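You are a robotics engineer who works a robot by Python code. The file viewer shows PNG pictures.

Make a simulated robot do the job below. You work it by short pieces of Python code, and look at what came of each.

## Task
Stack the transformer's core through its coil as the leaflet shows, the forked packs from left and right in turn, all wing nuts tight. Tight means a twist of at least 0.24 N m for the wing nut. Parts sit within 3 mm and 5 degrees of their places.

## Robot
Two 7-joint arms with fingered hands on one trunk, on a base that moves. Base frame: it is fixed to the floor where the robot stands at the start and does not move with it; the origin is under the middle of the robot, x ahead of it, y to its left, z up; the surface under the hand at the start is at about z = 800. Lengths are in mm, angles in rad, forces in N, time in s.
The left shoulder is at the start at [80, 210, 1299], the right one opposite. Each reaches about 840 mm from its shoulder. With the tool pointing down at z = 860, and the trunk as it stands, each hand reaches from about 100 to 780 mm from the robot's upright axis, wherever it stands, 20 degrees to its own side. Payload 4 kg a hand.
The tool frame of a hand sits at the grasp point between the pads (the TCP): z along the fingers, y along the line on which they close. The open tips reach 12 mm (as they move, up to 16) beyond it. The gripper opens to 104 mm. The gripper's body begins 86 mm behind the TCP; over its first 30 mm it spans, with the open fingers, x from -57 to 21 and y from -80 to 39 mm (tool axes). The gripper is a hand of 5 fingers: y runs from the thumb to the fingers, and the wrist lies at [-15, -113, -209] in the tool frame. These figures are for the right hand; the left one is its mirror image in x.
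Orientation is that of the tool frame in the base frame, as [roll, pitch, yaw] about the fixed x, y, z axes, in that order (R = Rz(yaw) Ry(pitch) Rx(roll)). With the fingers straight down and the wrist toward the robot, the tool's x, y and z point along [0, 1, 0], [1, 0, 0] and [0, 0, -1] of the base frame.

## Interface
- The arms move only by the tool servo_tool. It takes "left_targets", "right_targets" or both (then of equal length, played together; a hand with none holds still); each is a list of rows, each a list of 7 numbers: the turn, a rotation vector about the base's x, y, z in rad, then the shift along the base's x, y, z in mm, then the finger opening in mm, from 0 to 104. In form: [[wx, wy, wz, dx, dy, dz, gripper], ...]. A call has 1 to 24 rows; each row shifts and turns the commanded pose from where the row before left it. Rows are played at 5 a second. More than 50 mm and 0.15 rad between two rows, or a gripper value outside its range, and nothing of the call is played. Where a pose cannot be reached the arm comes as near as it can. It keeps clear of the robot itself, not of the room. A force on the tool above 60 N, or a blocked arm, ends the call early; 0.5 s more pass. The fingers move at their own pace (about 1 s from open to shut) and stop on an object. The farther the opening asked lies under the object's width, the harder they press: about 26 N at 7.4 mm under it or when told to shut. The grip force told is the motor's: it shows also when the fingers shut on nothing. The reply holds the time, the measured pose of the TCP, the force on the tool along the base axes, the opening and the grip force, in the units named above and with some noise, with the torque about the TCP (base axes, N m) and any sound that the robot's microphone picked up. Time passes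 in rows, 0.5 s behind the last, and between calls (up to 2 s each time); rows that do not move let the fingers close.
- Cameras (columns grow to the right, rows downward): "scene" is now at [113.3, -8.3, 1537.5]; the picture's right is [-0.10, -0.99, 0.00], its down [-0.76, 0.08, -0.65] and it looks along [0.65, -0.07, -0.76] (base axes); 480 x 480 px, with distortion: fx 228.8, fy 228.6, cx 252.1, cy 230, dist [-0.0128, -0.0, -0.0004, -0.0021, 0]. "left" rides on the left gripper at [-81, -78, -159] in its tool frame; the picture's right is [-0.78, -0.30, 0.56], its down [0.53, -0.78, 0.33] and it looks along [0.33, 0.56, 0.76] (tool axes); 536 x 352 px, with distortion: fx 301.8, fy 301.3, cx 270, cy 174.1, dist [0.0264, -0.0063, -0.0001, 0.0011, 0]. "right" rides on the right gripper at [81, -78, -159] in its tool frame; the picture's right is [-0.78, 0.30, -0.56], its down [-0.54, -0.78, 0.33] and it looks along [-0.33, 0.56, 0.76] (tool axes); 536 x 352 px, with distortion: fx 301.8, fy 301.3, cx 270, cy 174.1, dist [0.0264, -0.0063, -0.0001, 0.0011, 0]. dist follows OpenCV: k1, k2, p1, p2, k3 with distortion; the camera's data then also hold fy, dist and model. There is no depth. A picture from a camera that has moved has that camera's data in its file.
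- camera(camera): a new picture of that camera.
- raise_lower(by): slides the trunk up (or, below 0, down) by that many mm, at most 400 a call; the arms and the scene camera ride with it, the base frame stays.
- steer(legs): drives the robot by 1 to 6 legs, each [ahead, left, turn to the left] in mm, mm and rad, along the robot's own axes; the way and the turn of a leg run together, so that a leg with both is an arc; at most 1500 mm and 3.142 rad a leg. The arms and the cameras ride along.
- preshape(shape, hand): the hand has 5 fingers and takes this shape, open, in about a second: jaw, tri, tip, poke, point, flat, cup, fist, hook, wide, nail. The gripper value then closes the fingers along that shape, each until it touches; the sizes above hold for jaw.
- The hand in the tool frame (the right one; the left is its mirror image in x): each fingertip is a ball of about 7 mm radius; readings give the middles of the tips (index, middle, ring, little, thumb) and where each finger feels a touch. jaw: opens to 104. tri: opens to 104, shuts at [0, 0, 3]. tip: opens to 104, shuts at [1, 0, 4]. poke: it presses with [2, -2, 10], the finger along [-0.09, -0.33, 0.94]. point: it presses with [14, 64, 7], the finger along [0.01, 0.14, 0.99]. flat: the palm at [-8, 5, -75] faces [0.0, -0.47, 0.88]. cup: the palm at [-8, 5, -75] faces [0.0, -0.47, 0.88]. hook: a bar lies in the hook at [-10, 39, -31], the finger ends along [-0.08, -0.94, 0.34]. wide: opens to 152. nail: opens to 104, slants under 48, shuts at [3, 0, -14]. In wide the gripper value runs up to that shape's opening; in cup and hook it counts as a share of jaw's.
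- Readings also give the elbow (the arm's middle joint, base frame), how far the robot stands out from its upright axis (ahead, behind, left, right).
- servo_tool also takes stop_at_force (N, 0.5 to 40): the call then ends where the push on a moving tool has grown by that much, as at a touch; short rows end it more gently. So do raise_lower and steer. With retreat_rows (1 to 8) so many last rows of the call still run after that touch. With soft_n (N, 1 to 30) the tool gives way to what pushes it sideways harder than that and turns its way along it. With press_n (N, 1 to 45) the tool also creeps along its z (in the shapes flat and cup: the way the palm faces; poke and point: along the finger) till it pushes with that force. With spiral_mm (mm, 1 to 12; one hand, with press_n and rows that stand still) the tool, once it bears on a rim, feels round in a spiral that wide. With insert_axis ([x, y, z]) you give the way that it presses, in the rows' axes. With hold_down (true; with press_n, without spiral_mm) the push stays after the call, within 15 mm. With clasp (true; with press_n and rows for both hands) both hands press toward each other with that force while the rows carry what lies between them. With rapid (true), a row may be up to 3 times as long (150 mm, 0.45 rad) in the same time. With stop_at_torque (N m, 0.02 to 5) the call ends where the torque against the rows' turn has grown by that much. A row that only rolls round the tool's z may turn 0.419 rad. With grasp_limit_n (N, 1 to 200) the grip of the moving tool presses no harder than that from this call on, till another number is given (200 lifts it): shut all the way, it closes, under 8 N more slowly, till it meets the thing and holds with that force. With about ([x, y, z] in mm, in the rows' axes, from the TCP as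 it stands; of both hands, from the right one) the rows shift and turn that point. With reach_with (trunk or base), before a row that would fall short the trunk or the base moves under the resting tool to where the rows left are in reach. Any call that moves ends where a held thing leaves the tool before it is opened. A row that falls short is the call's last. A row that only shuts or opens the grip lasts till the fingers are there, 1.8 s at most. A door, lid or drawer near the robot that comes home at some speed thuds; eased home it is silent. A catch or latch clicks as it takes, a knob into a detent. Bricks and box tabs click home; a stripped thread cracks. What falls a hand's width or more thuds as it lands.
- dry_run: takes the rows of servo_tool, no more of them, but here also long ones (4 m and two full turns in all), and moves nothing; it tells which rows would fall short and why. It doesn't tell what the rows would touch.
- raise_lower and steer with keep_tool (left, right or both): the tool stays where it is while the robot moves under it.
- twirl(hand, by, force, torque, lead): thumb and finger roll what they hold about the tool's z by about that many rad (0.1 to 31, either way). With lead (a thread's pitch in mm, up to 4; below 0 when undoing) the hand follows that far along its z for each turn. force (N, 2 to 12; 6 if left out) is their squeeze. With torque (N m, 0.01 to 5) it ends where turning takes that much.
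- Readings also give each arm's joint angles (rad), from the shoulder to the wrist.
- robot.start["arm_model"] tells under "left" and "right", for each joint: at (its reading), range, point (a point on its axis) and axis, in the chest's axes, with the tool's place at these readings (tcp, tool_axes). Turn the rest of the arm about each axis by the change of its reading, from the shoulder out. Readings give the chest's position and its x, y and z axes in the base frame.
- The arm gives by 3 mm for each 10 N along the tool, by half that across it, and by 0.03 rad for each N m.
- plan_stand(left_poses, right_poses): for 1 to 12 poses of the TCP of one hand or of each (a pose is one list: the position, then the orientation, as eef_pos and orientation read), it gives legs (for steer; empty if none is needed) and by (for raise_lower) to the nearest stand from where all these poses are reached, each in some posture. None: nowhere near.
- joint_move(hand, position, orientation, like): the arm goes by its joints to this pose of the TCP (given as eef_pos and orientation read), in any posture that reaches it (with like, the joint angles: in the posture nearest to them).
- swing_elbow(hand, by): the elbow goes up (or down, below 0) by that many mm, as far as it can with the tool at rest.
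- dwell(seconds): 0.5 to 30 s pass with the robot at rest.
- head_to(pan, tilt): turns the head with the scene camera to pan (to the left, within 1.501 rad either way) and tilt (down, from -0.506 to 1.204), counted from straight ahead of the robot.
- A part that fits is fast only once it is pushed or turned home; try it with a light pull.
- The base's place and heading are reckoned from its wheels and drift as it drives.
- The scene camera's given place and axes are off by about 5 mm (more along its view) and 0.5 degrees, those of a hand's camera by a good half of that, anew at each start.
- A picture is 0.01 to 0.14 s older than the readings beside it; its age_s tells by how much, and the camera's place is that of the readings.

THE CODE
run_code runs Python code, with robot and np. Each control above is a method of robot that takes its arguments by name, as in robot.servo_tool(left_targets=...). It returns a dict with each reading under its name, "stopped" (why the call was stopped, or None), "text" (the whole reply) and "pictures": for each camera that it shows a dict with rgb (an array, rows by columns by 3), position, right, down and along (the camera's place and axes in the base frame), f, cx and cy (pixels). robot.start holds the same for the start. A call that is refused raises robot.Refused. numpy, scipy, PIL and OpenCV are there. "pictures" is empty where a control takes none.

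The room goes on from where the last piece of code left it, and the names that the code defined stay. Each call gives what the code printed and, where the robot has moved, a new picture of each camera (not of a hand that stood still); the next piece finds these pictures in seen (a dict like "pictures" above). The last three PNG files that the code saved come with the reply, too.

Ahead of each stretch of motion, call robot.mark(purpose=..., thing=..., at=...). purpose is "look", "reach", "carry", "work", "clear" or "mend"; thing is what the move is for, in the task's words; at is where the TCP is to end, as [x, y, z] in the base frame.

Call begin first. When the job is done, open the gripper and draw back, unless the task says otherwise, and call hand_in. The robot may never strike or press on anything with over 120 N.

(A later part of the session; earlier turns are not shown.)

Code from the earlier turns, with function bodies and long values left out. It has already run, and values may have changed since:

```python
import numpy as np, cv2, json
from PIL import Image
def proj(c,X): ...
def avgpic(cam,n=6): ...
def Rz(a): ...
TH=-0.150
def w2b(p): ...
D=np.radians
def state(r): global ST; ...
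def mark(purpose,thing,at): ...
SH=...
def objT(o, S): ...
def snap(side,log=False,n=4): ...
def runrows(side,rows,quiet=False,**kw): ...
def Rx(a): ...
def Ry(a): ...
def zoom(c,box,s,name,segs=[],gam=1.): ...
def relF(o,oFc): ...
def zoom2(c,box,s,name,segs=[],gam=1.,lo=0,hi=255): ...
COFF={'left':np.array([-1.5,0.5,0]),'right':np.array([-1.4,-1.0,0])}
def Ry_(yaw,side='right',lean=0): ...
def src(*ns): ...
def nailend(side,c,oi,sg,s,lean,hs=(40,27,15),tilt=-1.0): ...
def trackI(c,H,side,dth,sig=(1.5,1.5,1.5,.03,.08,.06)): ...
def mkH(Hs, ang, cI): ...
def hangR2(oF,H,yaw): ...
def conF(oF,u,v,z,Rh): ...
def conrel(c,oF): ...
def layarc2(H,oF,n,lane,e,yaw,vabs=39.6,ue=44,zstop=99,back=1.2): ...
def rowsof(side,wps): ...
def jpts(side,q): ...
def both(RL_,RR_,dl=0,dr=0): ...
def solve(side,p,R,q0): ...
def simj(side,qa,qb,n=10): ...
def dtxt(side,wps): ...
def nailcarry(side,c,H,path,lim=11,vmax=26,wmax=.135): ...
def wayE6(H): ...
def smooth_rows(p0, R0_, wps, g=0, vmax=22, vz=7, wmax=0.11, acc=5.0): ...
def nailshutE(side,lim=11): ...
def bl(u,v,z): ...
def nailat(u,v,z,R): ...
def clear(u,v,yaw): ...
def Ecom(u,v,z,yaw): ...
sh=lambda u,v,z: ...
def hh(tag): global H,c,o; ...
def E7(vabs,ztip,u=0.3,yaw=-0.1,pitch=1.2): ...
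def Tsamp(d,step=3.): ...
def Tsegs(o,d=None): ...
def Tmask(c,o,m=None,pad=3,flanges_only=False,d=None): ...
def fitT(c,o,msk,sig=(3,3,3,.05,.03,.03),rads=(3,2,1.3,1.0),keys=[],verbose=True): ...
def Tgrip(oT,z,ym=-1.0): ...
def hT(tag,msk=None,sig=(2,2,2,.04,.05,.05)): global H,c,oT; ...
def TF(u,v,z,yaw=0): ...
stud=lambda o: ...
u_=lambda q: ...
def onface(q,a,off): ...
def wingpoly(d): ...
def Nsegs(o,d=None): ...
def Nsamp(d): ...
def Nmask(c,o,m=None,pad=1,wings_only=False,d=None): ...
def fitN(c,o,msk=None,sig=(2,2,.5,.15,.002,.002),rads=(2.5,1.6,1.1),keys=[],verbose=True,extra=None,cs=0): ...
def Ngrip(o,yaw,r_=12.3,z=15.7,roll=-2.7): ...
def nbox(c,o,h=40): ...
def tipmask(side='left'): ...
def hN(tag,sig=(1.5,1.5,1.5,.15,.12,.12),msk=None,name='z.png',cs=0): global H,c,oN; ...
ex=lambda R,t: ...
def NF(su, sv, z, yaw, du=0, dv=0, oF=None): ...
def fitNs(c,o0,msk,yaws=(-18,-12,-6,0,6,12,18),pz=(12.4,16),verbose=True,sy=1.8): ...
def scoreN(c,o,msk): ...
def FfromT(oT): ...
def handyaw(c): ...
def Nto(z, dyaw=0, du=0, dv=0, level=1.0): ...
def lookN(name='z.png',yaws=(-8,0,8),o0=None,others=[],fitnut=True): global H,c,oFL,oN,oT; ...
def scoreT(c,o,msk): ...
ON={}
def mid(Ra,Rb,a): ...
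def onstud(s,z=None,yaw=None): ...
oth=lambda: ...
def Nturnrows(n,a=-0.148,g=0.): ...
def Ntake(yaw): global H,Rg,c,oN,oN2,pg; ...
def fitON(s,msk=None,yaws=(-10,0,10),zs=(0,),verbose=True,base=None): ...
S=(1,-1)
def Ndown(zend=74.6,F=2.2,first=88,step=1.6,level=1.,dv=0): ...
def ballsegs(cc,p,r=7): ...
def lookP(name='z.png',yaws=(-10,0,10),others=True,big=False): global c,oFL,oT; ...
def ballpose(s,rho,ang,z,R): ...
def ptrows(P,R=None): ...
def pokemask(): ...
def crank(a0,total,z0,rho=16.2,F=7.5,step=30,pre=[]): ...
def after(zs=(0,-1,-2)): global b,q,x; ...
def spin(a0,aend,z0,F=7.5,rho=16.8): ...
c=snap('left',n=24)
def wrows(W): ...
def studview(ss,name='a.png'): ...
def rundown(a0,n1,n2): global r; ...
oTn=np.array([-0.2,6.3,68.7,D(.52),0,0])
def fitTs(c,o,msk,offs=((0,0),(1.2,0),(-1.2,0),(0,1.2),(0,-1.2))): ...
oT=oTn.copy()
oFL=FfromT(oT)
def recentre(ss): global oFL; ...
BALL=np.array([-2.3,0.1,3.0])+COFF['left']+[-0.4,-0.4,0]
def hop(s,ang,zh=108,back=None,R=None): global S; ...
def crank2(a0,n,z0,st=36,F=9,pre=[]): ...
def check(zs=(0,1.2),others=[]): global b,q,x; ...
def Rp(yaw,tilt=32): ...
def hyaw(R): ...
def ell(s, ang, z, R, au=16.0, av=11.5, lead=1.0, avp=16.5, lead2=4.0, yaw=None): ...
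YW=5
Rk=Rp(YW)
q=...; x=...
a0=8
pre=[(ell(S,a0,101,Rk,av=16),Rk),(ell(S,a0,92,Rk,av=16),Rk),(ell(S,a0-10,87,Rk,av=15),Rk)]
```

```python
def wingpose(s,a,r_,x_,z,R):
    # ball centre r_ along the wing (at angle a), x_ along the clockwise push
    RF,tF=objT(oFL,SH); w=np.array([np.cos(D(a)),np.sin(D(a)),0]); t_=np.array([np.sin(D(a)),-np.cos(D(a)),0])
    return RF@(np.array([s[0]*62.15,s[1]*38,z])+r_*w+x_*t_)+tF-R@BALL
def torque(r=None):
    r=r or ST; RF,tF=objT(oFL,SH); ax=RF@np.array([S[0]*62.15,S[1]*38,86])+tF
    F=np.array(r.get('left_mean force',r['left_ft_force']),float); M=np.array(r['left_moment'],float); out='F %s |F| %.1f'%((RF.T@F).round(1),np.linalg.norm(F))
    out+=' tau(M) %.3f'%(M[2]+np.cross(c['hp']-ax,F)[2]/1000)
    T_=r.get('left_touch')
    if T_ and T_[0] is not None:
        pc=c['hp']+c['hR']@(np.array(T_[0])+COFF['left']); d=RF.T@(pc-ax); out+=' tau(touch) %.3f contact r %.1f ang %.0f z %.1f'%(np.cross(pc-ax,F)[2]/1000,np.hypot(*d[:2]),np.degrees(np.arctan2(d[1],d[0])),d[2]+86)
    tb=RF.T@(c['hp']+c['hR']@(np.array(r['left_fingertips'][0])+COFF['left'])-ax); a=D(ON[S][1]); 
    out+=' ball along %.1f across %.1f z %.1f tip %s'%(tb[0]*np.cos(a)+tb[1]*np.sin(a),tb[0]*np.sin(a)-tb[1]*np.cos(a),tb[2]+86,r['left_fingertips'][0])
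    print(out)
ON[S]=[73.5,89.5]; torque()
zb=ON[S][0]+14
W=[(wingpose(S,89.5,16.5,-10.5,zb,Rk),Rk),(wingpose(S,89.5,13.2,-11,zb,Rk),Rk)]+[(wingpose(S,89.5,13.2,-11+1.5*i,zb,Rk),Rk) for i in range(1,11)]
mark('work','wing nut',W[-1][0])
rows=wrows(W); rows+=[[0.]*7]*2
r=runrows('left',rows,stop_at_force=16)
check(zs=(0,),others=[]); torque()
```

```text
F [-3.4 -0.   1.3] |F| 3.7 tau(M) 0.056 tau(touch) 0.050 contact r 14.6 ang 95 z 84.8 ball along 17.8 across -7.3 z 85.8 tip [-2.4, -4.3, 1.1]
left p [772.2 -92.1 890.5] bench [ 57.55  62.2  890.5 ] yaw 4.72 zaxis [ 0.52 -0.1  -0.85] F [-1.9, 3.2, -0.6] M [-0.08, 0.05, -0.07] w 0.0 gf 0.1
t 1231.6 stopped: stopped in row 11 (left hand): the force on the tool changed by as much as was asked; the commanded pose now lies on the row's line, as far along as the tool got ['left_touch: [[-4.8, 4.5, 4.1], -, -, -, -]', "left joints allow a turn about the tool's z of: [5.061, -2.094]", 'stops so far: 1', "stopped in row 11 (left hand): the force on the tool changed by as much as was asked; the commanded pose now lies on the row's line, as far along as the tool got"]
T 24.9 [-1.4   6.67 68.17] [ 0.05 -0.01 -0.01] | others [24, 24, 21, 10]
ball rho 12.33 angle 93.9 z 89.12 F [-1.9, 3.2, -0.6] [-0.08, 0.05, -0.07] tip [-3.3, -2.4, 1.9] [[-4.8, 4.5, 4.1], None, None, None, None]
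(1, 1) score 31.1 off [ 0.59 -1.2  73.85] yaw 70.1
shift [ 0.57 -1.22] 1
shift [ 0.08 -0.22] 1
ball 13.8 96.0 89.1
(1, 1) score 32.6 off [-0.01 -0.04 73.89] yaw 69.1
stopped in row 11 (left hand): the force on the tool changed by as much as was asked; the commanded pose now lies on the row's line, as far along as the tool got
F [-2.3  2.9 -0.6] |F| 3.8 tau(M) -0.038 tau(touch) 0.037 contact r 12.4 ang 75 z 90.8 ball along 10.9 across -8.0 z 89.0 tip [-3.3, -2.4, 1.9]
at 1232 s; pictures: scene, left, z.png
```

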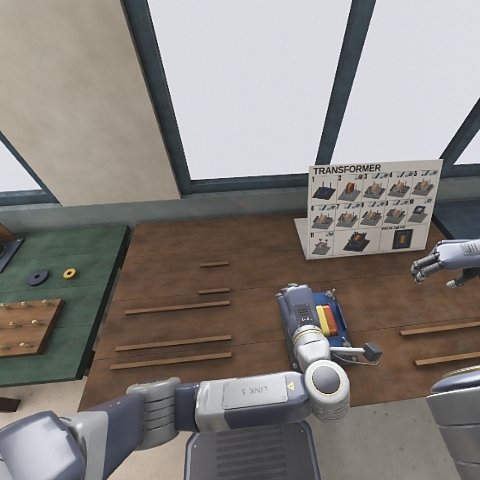

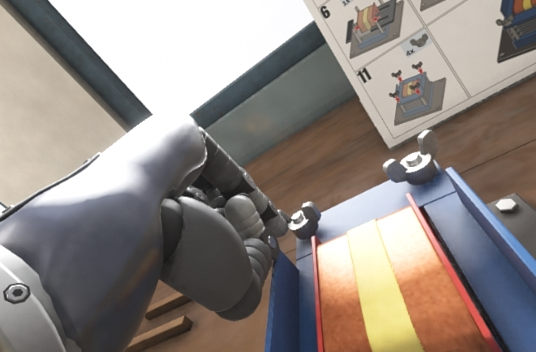

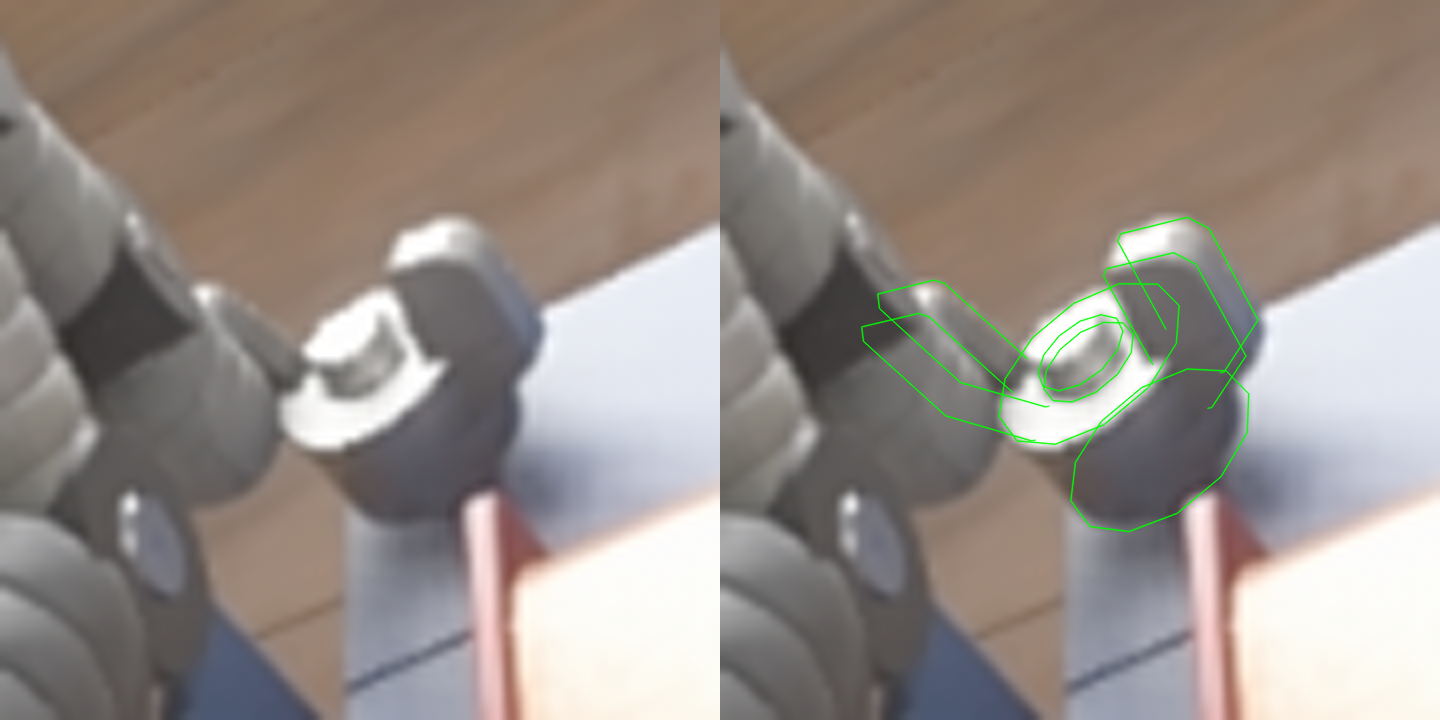

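```python
def ray(cc,px):
    from scipy.optimize import least_squares as lsq
    p=cc['position']; R=np.c_[cc['right'],cc['down'],cc['along']]
    f=lambda z: proj(cc,p+R@np.array([z[0],z[1],1.])*200)-px
    z=lsq(f,[0,0]).x; d=R@np.array([z[0],z[1],1.]); return p,d/np.linalg.norm(d)
tt=c['hp']+c['hR']@(np.array(ST['left_fingertips'][4])+COFF['left']); print('thumb tip px',proj(c,tt),'range',np.linalg.norm(tt-c['position']))
RF,tF=objT(oFL,SH)
for name,px in (('IP',(259,243)),('MCP',(236,292)),('mid',(255,270))):
    p,d=ray(c,np.array(px,float))
    for rg in (115,125,135,145,155,165):
        P_=p+d*rg; print(name,rg,'tool',(c['hR'].T@(P_-c['hp'])).round(0),'frame',(RF.T@(P_-tF)).round(0),'to tip',np.linalg.norm(P_-tt).round(0))
zoom(c,(180,170,330,340),5,'z.png',Tsegs(oT),gam=.6)
sc=avgpic('scene',12); Image.fromarray(sc['rgb'].astype(np.uint8)[260:380,250:390]).resize((980,840),Image.BICUBIC).save('s.png')
```

```text
thumb tip px [237.73 208.33] range 160.31247703750037
IP 115 tool [-29. -38. -67.] frame [ -7.  27. 130.] to tip 49.0
IP 125 tool [-24. -34. -59.] frame [  0.  31. 124.] to tip 40.0
IP 135 tool [-19. -30. -51.] frame [  7.  36. 119.] to tip 32.0
IP 145 tool [-15. -26. -43.] frame [ 15.  41. 114.] to tip 25.0
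IP 155 tool [-10. -23. -35.] frame [ 22.  46. 109.] to tip 21.0
IP 165 tool [ -5. -19. -27.] frame [ 29.  50. 104.] to tip 22.0
MCP 115 tool [-16. -51. -70.] frame [-20.  39. 125.] to tip 57.0
MCP 125 tool [-10. -48. -62.] frame [-14.  44. 119.] to tip 51.0
MCP 135 tool [ -4. -45. -54.] frame [ -8.  50. 114.] to tip 45.0
MCP 145 tool [  2. -43. -47.] frame [ -2.  56. 108.] to tip 42.0
MCP 155 tool [  7. -40. -39.] frame [  4.  62. 103.] to tip 41.0
MCP 165 tool [ 13. -38. -31.] frame [10. 67. 97.] to tip 42.0
mid 115 tool [-24. -46. -66.] frame [-14.  31. 125.] to tip 53.0
mid 125 tool [-18. -43. -58.] frame [ -7.  36. 119.] to tip 45.0
mid 135 tool [-13. -40. -50.] frame [ -1.  41. 114.] to tip 39.0
mid 145 tool [ -8. -37. -42.] frame [  6.  47. 108.] to tip 34.0
mid 155 tool [ -3. -34. -34.] frame [ 12.  52. 103.] to tip 32.0
mid 165 tool [  2. -30. -26.] frame [19. 57. 97.] to tip 33.0
at 1232 s; pictures: z.png, s.png
```

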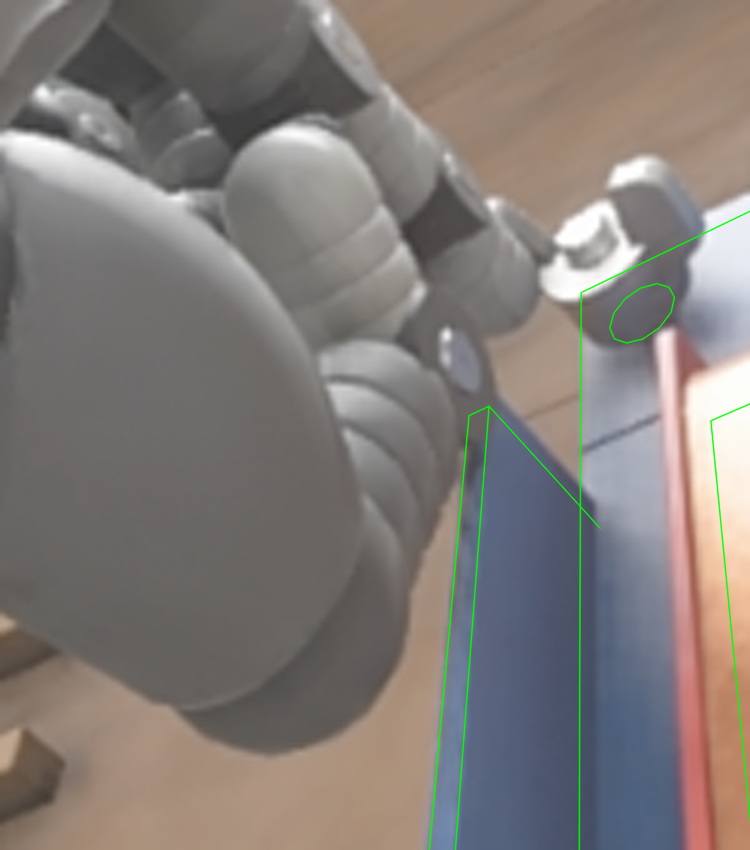

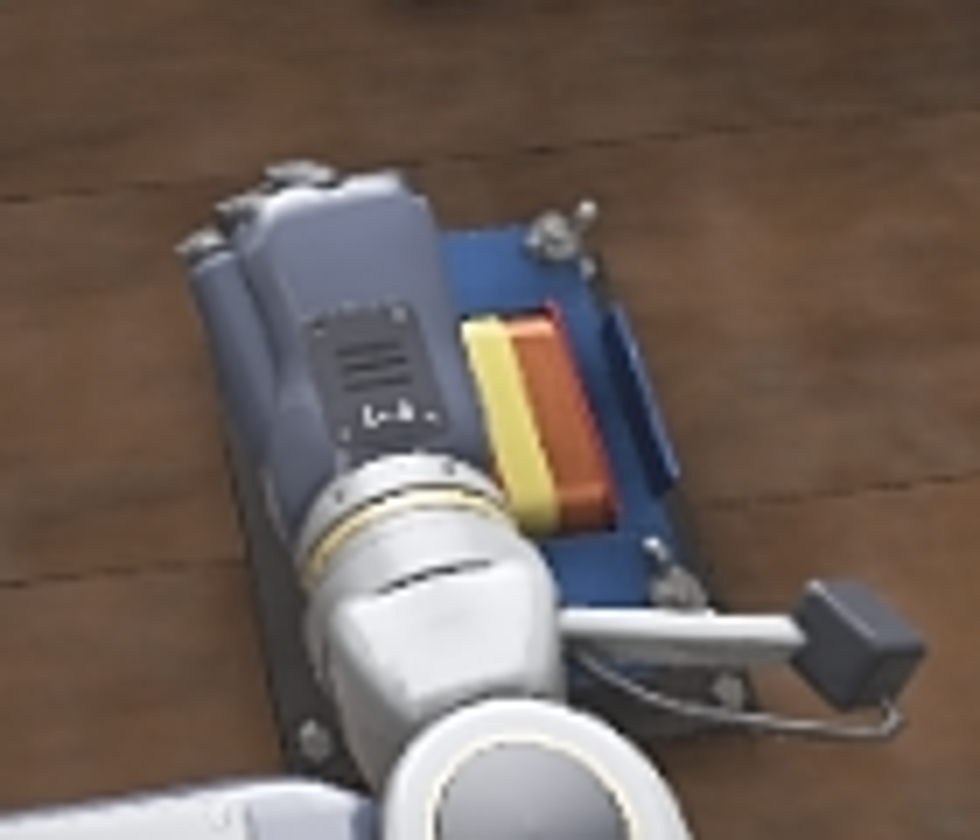

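```python
ZS=71.3
def locN(s=None,yaws=(-10,0,10),nom=None,name='z.png',snapit=True):
    # the frame's pose from the nut itself, with the arm's reckoning as prior
    global c,oFL,x,q
    s=s or S
    if snapit: c=snap('left',n=12)
    e=hyaw(c['hR'])-90; k=np.clip((e+95)/95,0,1); oT0=oTn.copy(); oT0[:3]=(1-k)*np.array([-0.3,6.4,68.8])+k*np.array([1.0,6.1,68.5]); oFL=FfromT(oT0); out=[]
    for a in yaws:
        for du,dv in ((0,0),(1.2,0),(-1.2,0),(0,1.2),(0,-1.2)):
            o0=onstud(s,ZS,ON[s][1]+a); o1=o0.copy(); o1[:2]+=[du,dv]; t0=objT(o0,SH)[1]
            try: x_=fitN(c,o1,pokemask(),sig=(5,5,5,.15,.002,.002),rads=(2.2,1.5,1.1),verbose=False,extra=lambda R,t:(t-t0)/.9); out.append((scoreN(c,x_,pokemask()),x_))
            except Exception: pass
    out.sort(key=lambda a:-a[0]); x=out[0][1]; q=relF(x,oFL); off=q[:3]-[s[0]*62.15,s[1]*38,ZS]; print(s,'score',round(out[0][0],1),'off',off.round(2),'yaw',round(q[3],1))
    if out[0][0]>18: oFL[:3]+=off; ON[s]=[ZS,q[3]]
    if name: zoom2(c,nbox(c,x,45),8,name,Nsegs(x)+ballsegs(c,c['hp']+c['hR']@(np.array(ST['left_fingertips'][0])+COFF['left'])),gam=.7)
ON[S]=[ZS,69.]; locN(); torque()
a=ON[S][1]; Rk=Rp(a-90-5,22); print(a)
W=[(wingpose(S,a,13.3,-11.5,ZS+16,mid(c['hR'],Rk,i/4)),mid(c['hR'],Rk,i/4)) for i in (1,2,3)]+[(wingpose(S,a,13.3,-11.5,ZS+15,Rk),Rk)]
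print([w2b(w[0]) for w in W],w2b(c['hp']))
mark('reach','wing nut',W[-1][0])
r=runrows('left',wrows(W)+[[0.]*7]*2)
locN(); torque()
```

```text
(1, 1) score 32.7 off [ 0.41 -0.58  0.95] yaw 69.4
F [-2.3  2.9 -0.6] |F| 3.8 tau(M) -0.045 tau(touch) 0.030 contact r 11.3 ang 82 z 89.6 ball along 9.5 across -9.5 z 87.7 tip [-3.3, -2.4, 1.9]
69.36280176528675
[array([ 55.75,  65.87, 891.14]), array([ 56.45,  65.97, 891.22]), array([ 57.16,  65.99, 891.26]), array([ 57.86,  65.91, 890.28])] [ 58.    62.18 891.58]
left p [772.8 -89.4 887. ] bench [ 57.74  64.96 887.  ] yaw -25.72 zaxis [ 0.27 -0.27 -0.93] F [0.7, 0.2, 0.5] M [0.04, -0.02, -0.04] w 0.0 gf 0.1
t 1233.2 stopped: None ['left_mean force: [0.11, 0.05, 0.26]', 'right_mean force: [-0.12, 0.03, -0.04]', "left joints allow a turn about the tool's z of: [4.538, -3.142]", 'stops so far: 1']
(1, 1) score 40.6 off [-0.29 -0.74  0.67] yaw 66.7
F [0.1 0.1 0.3] |F| 0.3 tau(M) -0.042 ball along 11.2 across -8.9 z 82.9 tip [-3.9, 0.0, 3.5]
at 1233 s; pictures: scene, left, z.png
```

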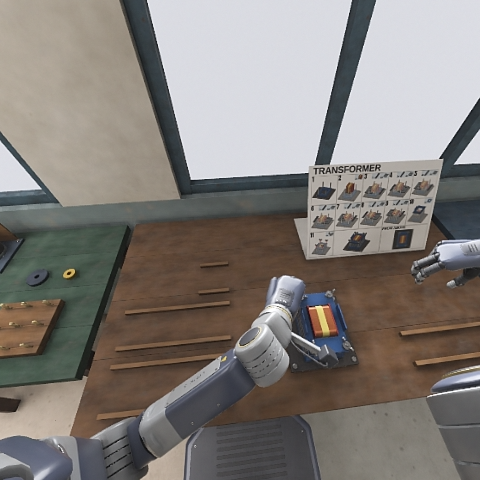

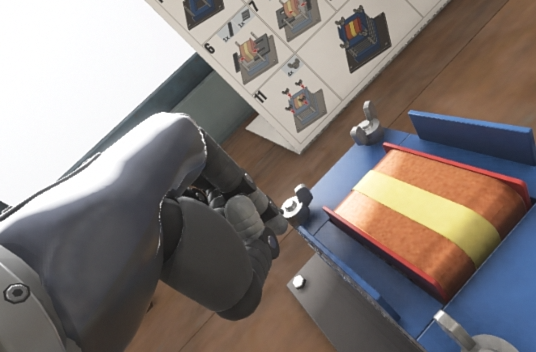

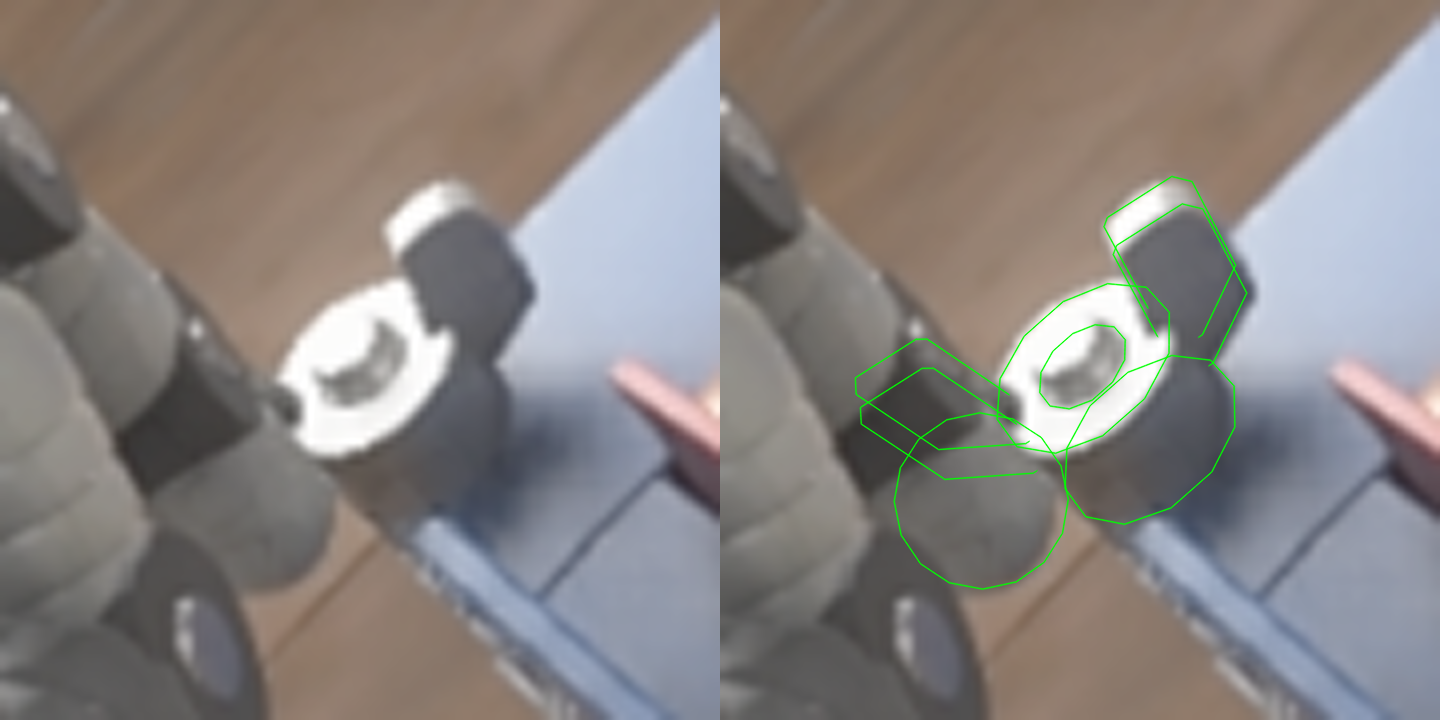

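```python
a=ON[S][1]
W=[(wingpose(S,a,13.6,-11,ZS+15,Rk),Rk)]*2+[(wingpose(S,a-2,13.6,-10+1.5*i,ZS+15,Rk),Rk) for i in range(1,9)]
mark('work','wing nut',W[-1][0])
r=runrows('left',wrows(W)+[[0.]*7]*3,stop_at_force=30)
locN(yaws=(-20,-10,0)); torque()
```

```text
left p [781.  -92.3 891.5] bench [ 66.28  63.32 891.5 ] yaw -25.84 zaxis [ 0.27 -0.27 -0.93] F [-10.3, 8.4, 0.4] M [-0.02, 0.02, -0.07] w 0.0 gf 0.0
t 1236.3 stopped: None ['left_mean force: [-9.1, 8.53, 0.27]', 'left_touch: [[-6.5, 0.3, 2.4], -, -, -, -]', 'right_mean force: [-0.26, 0.01, -0.12]', "left joints allow a turn about the tool's z of: [4.363, -3.142]", 'stops so far: 1']
(1, 1) score 40.4 off [-0.01 -0.5   0.59] yaw 66.8
F [-10.2   7.2   0.3] |F| 12.5 tau(M) 0.143 tau(touch) 0.115 contact r 10.0 ang 78 z 88.8 ball along 14.7 across -8.3 z 87.0 tip [-2.1, -6.5, 1.3]
at 1236 s; pictures: scene, left, z.png
```

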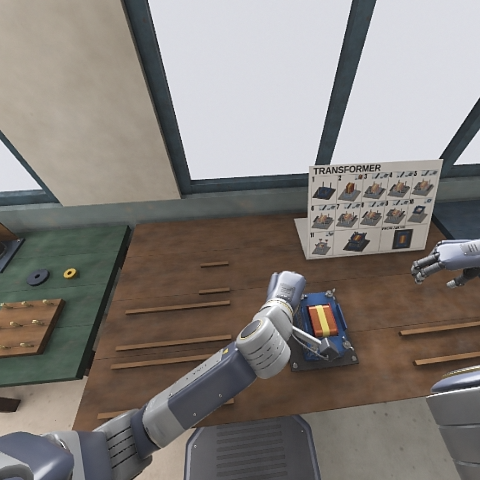

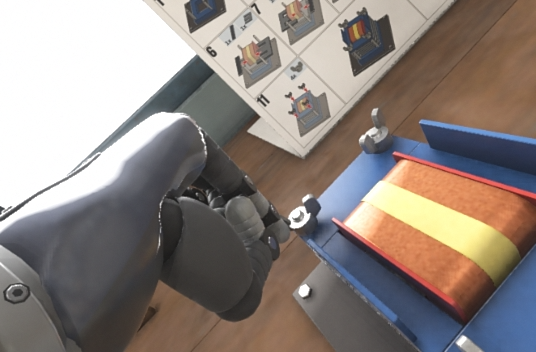

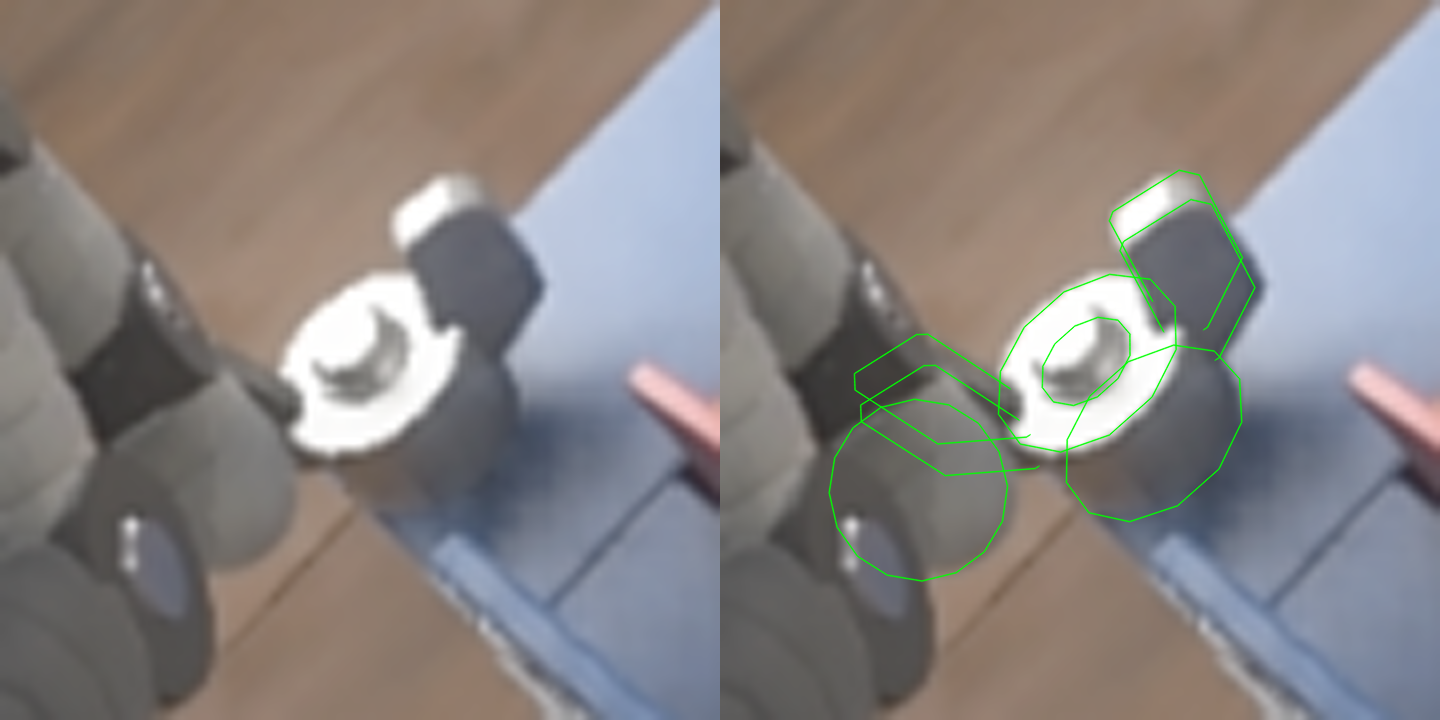

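```python
rr=robot.camera(camera='left'); print([k for k in rr.keys()]); print(rr['text'][:600])
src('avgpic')
```

```text
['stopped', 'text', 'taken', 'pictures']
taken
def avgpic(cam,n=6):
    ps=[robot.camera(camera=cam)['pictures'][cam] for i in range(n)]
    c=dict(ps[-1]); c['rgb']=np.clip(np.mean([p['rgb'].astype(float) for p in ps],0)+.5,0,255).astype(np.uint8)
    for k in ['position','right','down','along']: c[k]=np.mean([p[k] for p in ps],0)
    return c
at 1236 s; pictures: none, as the robot has not moved
```

```python
def pushon(adv,out=0,n=None,F=20,dyaw=0):
    a=D(ON[S][1]); RF,tF=objT(oFL,SH); w=RF@np.array([np.cos(a),np.sin(a),0]); t_=RF@np.array([np.sin(a),-np.cos(a),0]); n=n or int(np.ceil(abs(adv)/1.5)); k=min(n,3)
    rows=[[0.,0.,float(D(dyaw)/n),*map(float,t_*adv/n+(w*out/k if i<k else 0)),0.] for i in range(n)]
    mark('work','wing nut',c['hp']+t_*adv+w*out)
    r=runrows('left',rows+[[0.]*7]*3,stop_at_force=F)
    locN(yaws=(-20,-10,0)); torque(); return r
r=pushon(7,3)
```

```text
left p [782.  -93.8 892.1] bench [ 67.5   61.98 892.1 ] yaw -26.13 zaxis [ 0.26 -0.27 -0.93] F [-19.3, 14.3, -0.8] M [0.01, 0.01, -0.16] w 0.0 gf 0.0
t 1238.3 stopped: None ['left_mean force: [-18.56, 13.87, -0.18]', 'left_touch: [[-5.6, 0.4, 2.0], -, -, -, -]', 'right_mean force: [0.19, -0.12, -0.2]', "left joints allow a turn about the tool's z of: [4.363, -3.142]", 'stops so far: 1']
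(1, 1) score 44.7 off [-0.22 -0.6   0.57] yaw 66.3
F [-20.3  11.2  -0.2] |F| 23.2 tau(M) 0.255 tau(touch) 0.249 contact r 10.8 ang 69 z 89.4 ball along 12.4 across -8.0 z 88.7 tip [-4.6, -6.9, -0.2]
at 1238 s; pictures: scene, z.png
```

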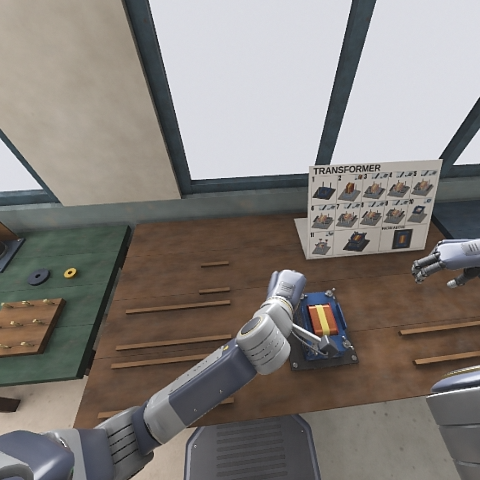

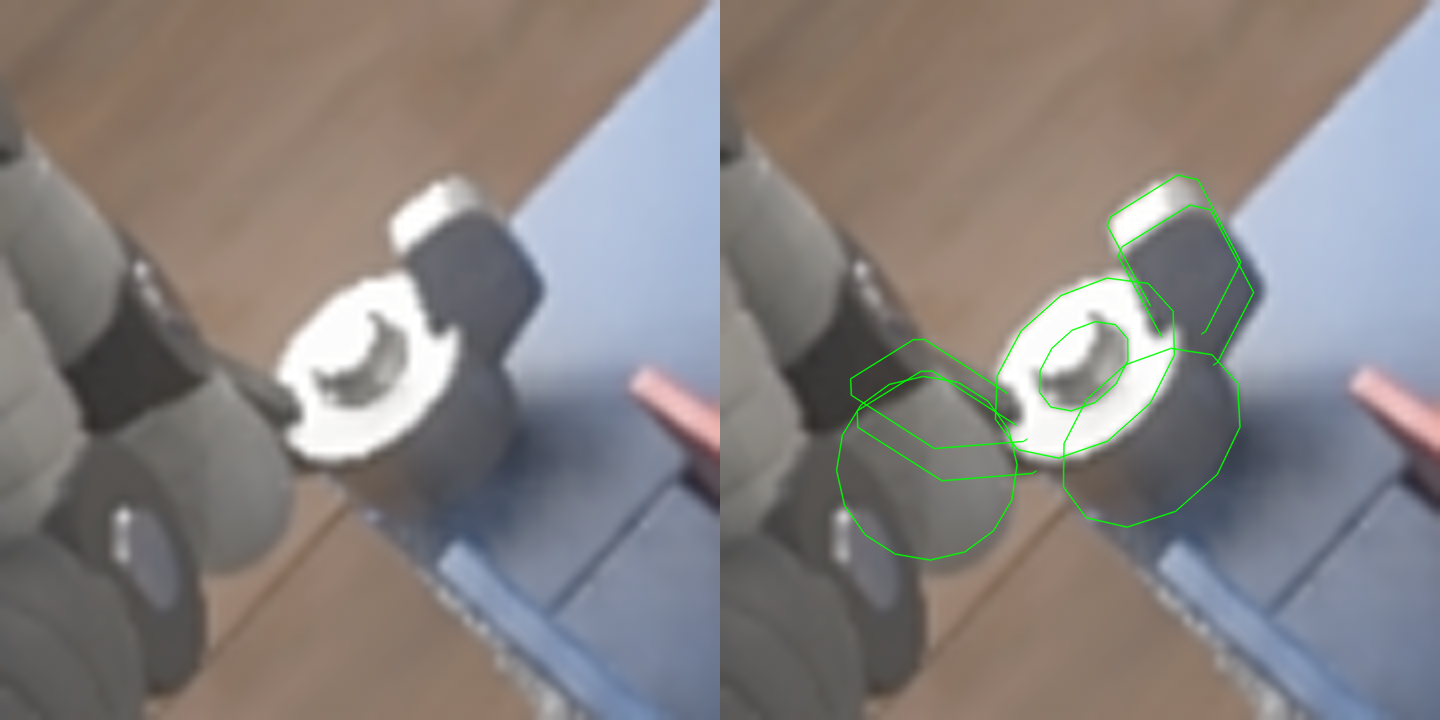

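```python
r=pushon(5,1.5,F=16)
```

```text
left p [785.7 -94.5 892.4] bench [ 71.26  61.84 892.4 ] yaw -26.24 zaxis [ 0.26 -0.27 -0.93] F [-21.0, 13.0, -0.8] M [0.0, -0.05, -0.09] w 0.0 gf 0.2
t 1240.0 stopped: None ['left_mean force: [-22.19, 13.71, -0.36]', 'left_touch: [[-3.7, -3.1, -2.3], -, -, -, -]', 'right_mean force: [0.67, 0.15, -0.1]', "left joints allow a turn about the tool's z of: [4.363, -2.967]", 'stops so far: 1']
(1, 1) score 44.0 off [ 0.32 -0.35  0.38] yaw 65.3
F [-23.9  10.5  -0.4] |F| 26.1 tau(M) 0.395 tau(touch) 0.359 contact r 13.8 ang 68 z 91.8 ball along 13.4 across -8.1 z 89.4 tip [-4.4, -10.8, -2.7]
at 1240 s; pictures: scene, left, z.png
```

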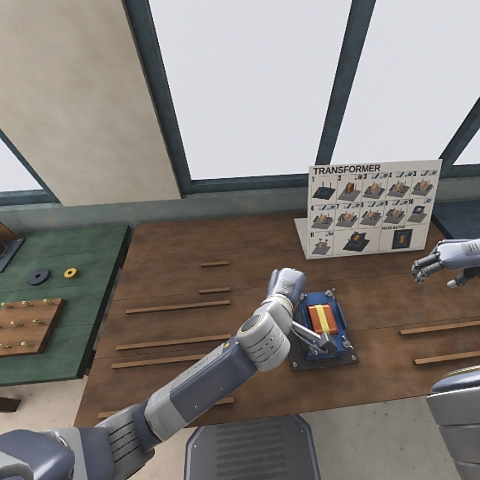

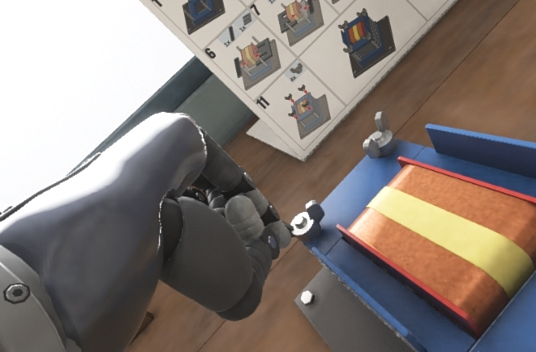

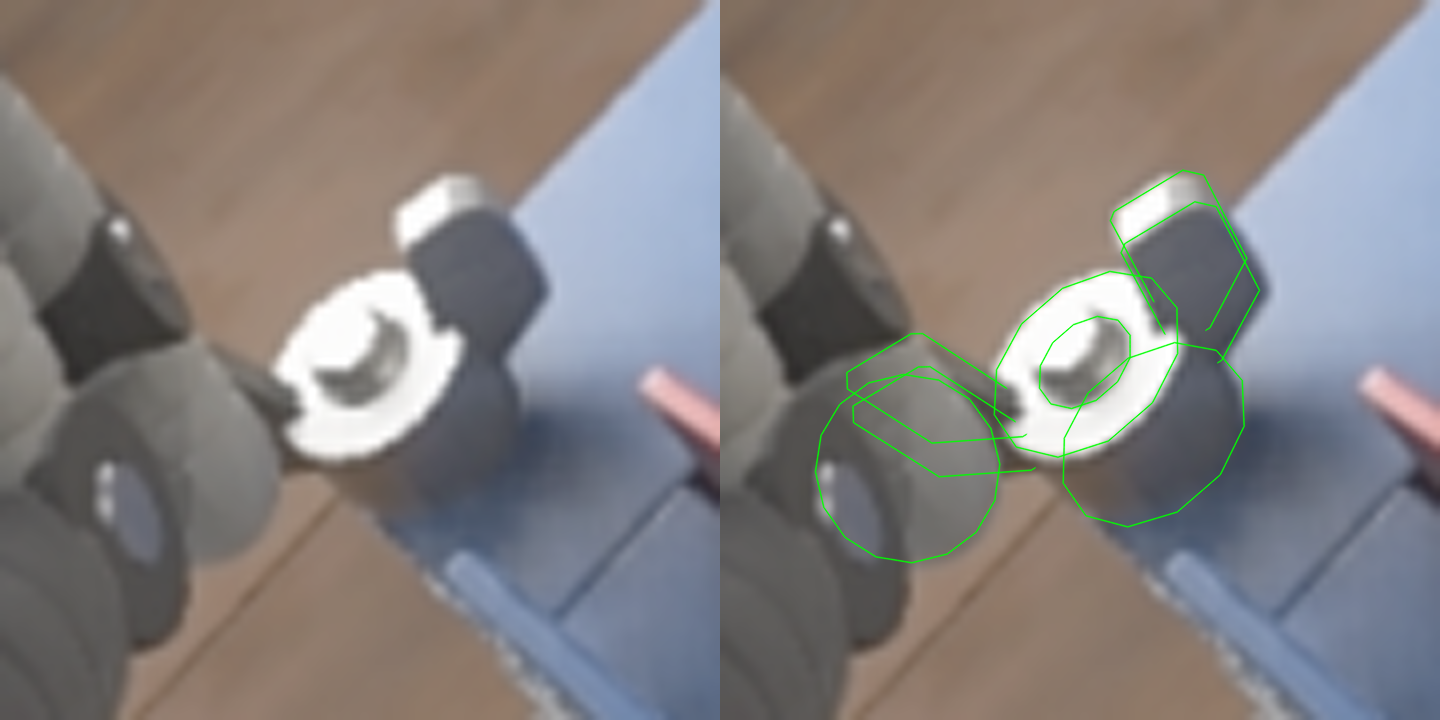

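```python
TQ={(1,1):0.37}
def towing(s,back=22,tilt=22,lead=8):
    global S,Rk
    a=D(ON[S][1]); RF,tF=objT(oFL,SH); t_=RF@np.array([np.sin(a),-np.cos(a),0]); p0=c['hp']; R0=c['hR']
    rows=[[0.,0.,0.,*map(float,-t_*back*k),0.] for k in (.5,.5)]; p1=p0-t_*(back-4)   # the arm's own give comes back too
    S=s; a2=ON[s][1]; Rk=Rp(a2-90-lead,tilt); pt=wingpose(s,a2,14.6,-14,105,Rk); pa=p1.copy(); pa[2]=pt[2]+4
    rows+=smooth_rows(p1,R0,[(pa,R0),(pt,Rk)],0.,vmax=26,vz=12,acc=10.,wmax=.135)
    t=robot.dry_run(left_targets=rows)['text']; print(t[:40],np.array([w2b(p) for p in p0+np.cumsum(np.array(rows)[:,3:6],0)]).round(0).tolist())
    if not t.startswith('every'): print(t); return
    mark('reach','wing nut',wingpose(s,a2,14.6,-11,ZS+15,Rk)); return runrows('left',rows)
r=towing((-1,-1))
locN(); torque()
zoom(c,(0,0,536,352),2,'l.png',Tsegs(oTn)+sum([Nsegs(onstud(s,ZS)) for s in ON],[]),gam=.8)
```

```text
every row is in reach
left fingertips at [[63.0, 66.0, 891.0], [53.0, 70.0, 891.0], [53.0, 70.0, 897.0], [53.0, 70.0, 907.0], [45.0, 64.0, 912.0], [30.0, 53.0, 912.0], [15.0, 41.0, 911.0], [-0.0, 30.0, 910.0], [-15.0, 19.0, 910.0], [-30.0, 8.0, 909.0], [-45.0, -4.0, 909.0], [-53.0, -9.0, 908.0]]
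left p [ 661.8 -147.8  908.5] bench [-43.29  -9.37 908.5 ] yaw -74.22 zaxis [-0.02 -0.39 -0.92] F [-0.6, 0.1, -0.3] M [-0.03, -0.05, 0.0] w 0.0 gf 0.1
t 1242.8 stopped: None ["left joints allow a turn about the tool's z of: [3.665, -1.92]", 'stops so far: 1']
(-1, -1) score 51.5 off [ 1.13  0.17 -0.39] yaw 23.9
F [-0.6  0.  -0.3] |F| 0.7 tau(M) 0.014 ball along 21.5 across -10.4 z 104.9 tip [-2.7, 1.3, 3.3]
at 1243 s; pictures: scene, right, left, z.png, l.png
```

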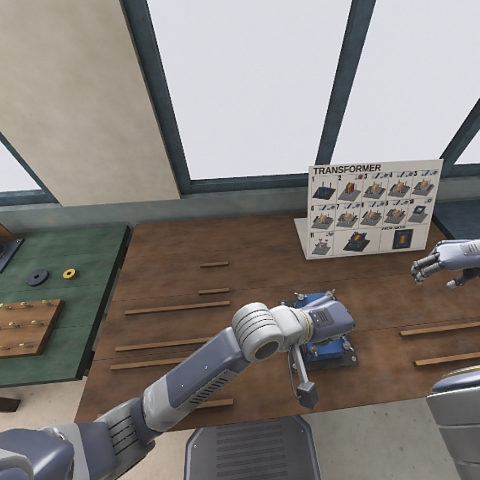

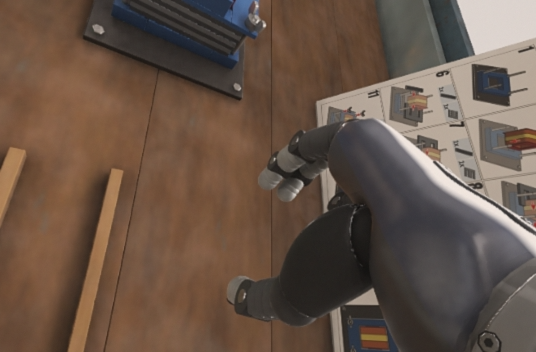

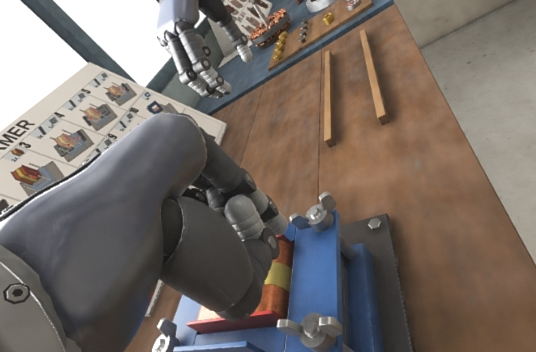

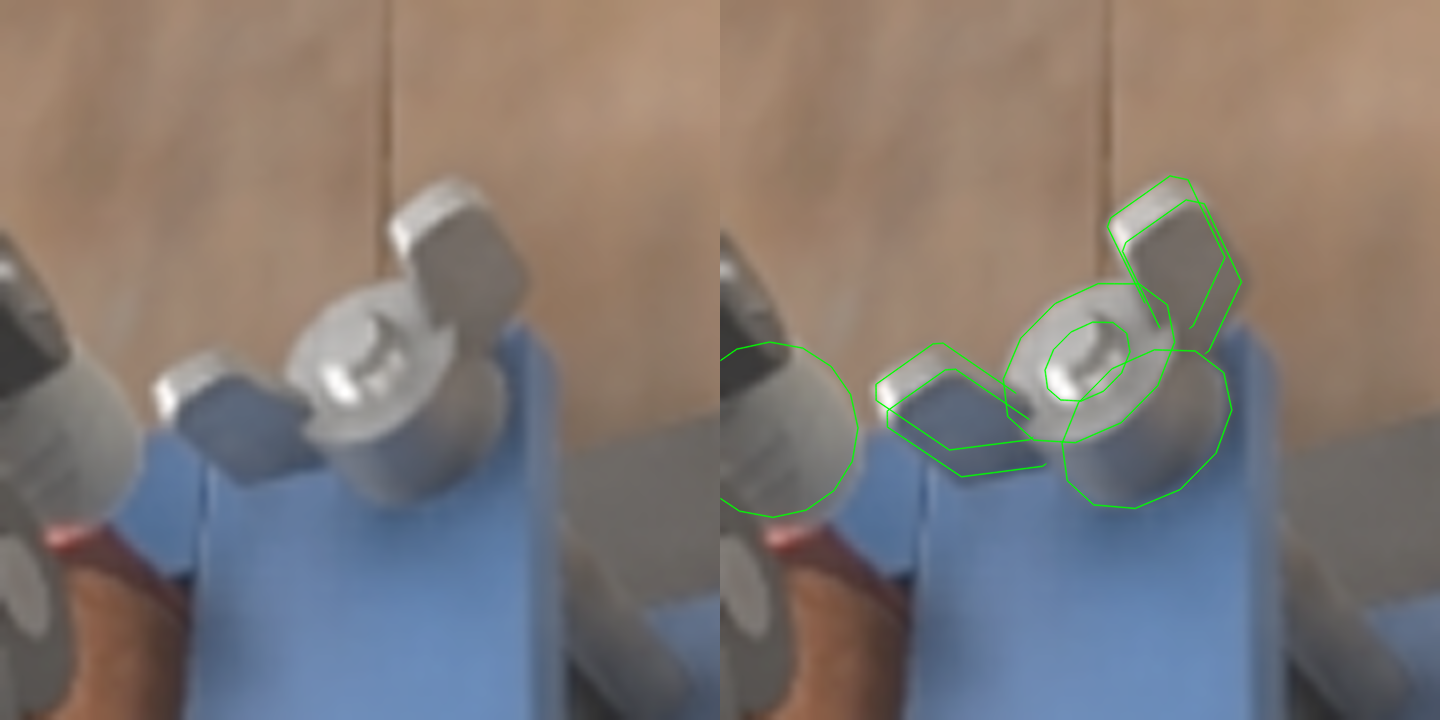

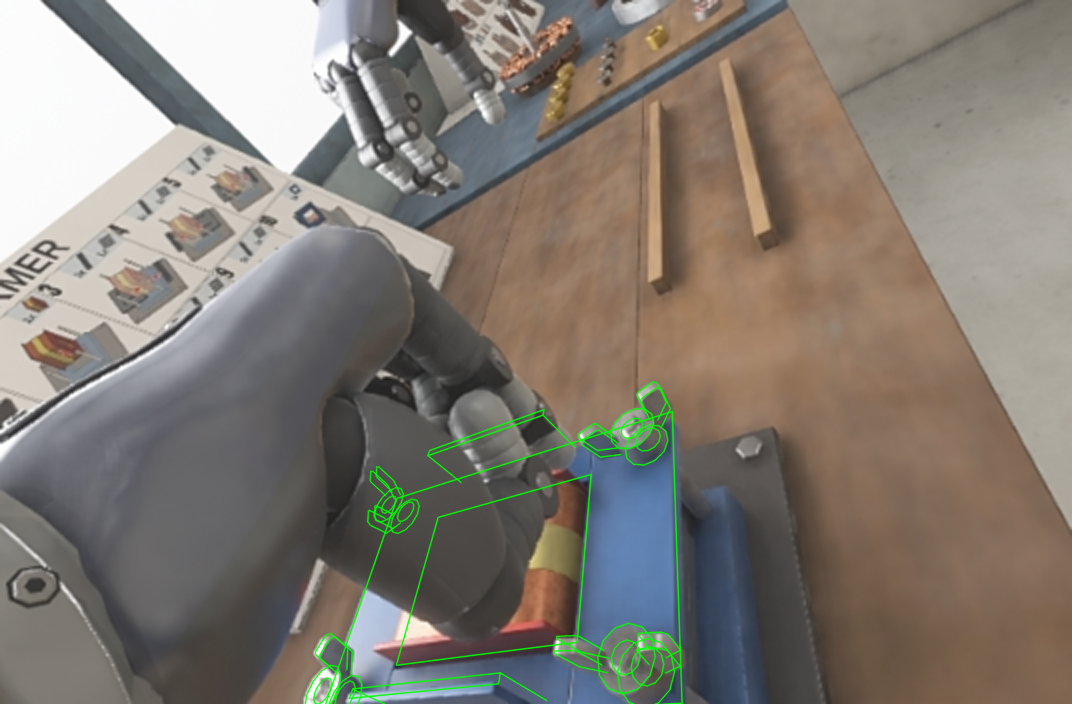

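```python
def push1(adv=15,F=27):
    a=ON[S][1]; zb=ZS+14.5; r0=14.8
    W=[(wingpose(S,a,r0+.5,-13.5,99,Rk),Rk),(wingpose(S,a,r0,-13,91,Rk),Rk),(wingpose(S,a,r0,-12,zb,Rk),Rk)]
    n=int(np.ceil((adv+3)/2.2))
    for i in range(1,n+1):
        x_=-12+(adv+3)*i/n; W.append((wingpose(S,a,r0-0.006*max(0,x_+9)**2,x_,zb,Rk),Rk))
    mark('work','wing nut',W[-1][0]); r=runrows('left',wrows(W)+[[0.]*7]*3,stop_at_force=F)
    locN(yaws=(-40,-30,-20,-10,0)); torque(); return r
r=push1(16)
```

```text
left p [ 658.8 -162.6  891.6] bench [-44.04 -24.46 891.6 ] yaw -75.33 zaxis [-0.03 -0.38 -0.93] F [-2.7, 19.4, 1.1] M [-0.04, 0.05, -0.12] w 0.0 gf 0.0
t 1246.6 stopped: None ['left_mean force: [-2.61, 18.16, 0.75]', 'left_touch: [[-3.9, -1.2, -2.8], -, -, -, -]', 'right_mean force: [0.09, -0.05, 0.07]', "left joints allow a turn about the tool's z of: [3.491, -3.665]", 'stops so far: 1']
(-1, -1) score 39.6 off [ 0.3  -0.27  0.31] yaw 18.0
F [-5.1 17.6  0.8] |F| 18.4 tau(M) 0.222 tau(touch) 0.249 contact r 13.7 ang 26 z 92.1 ball along 14.0 across -9.2 z 87.0 tip [-3.8, -9.9, -0.8]
at 1247 s; pictures: scene, left, z.png
```

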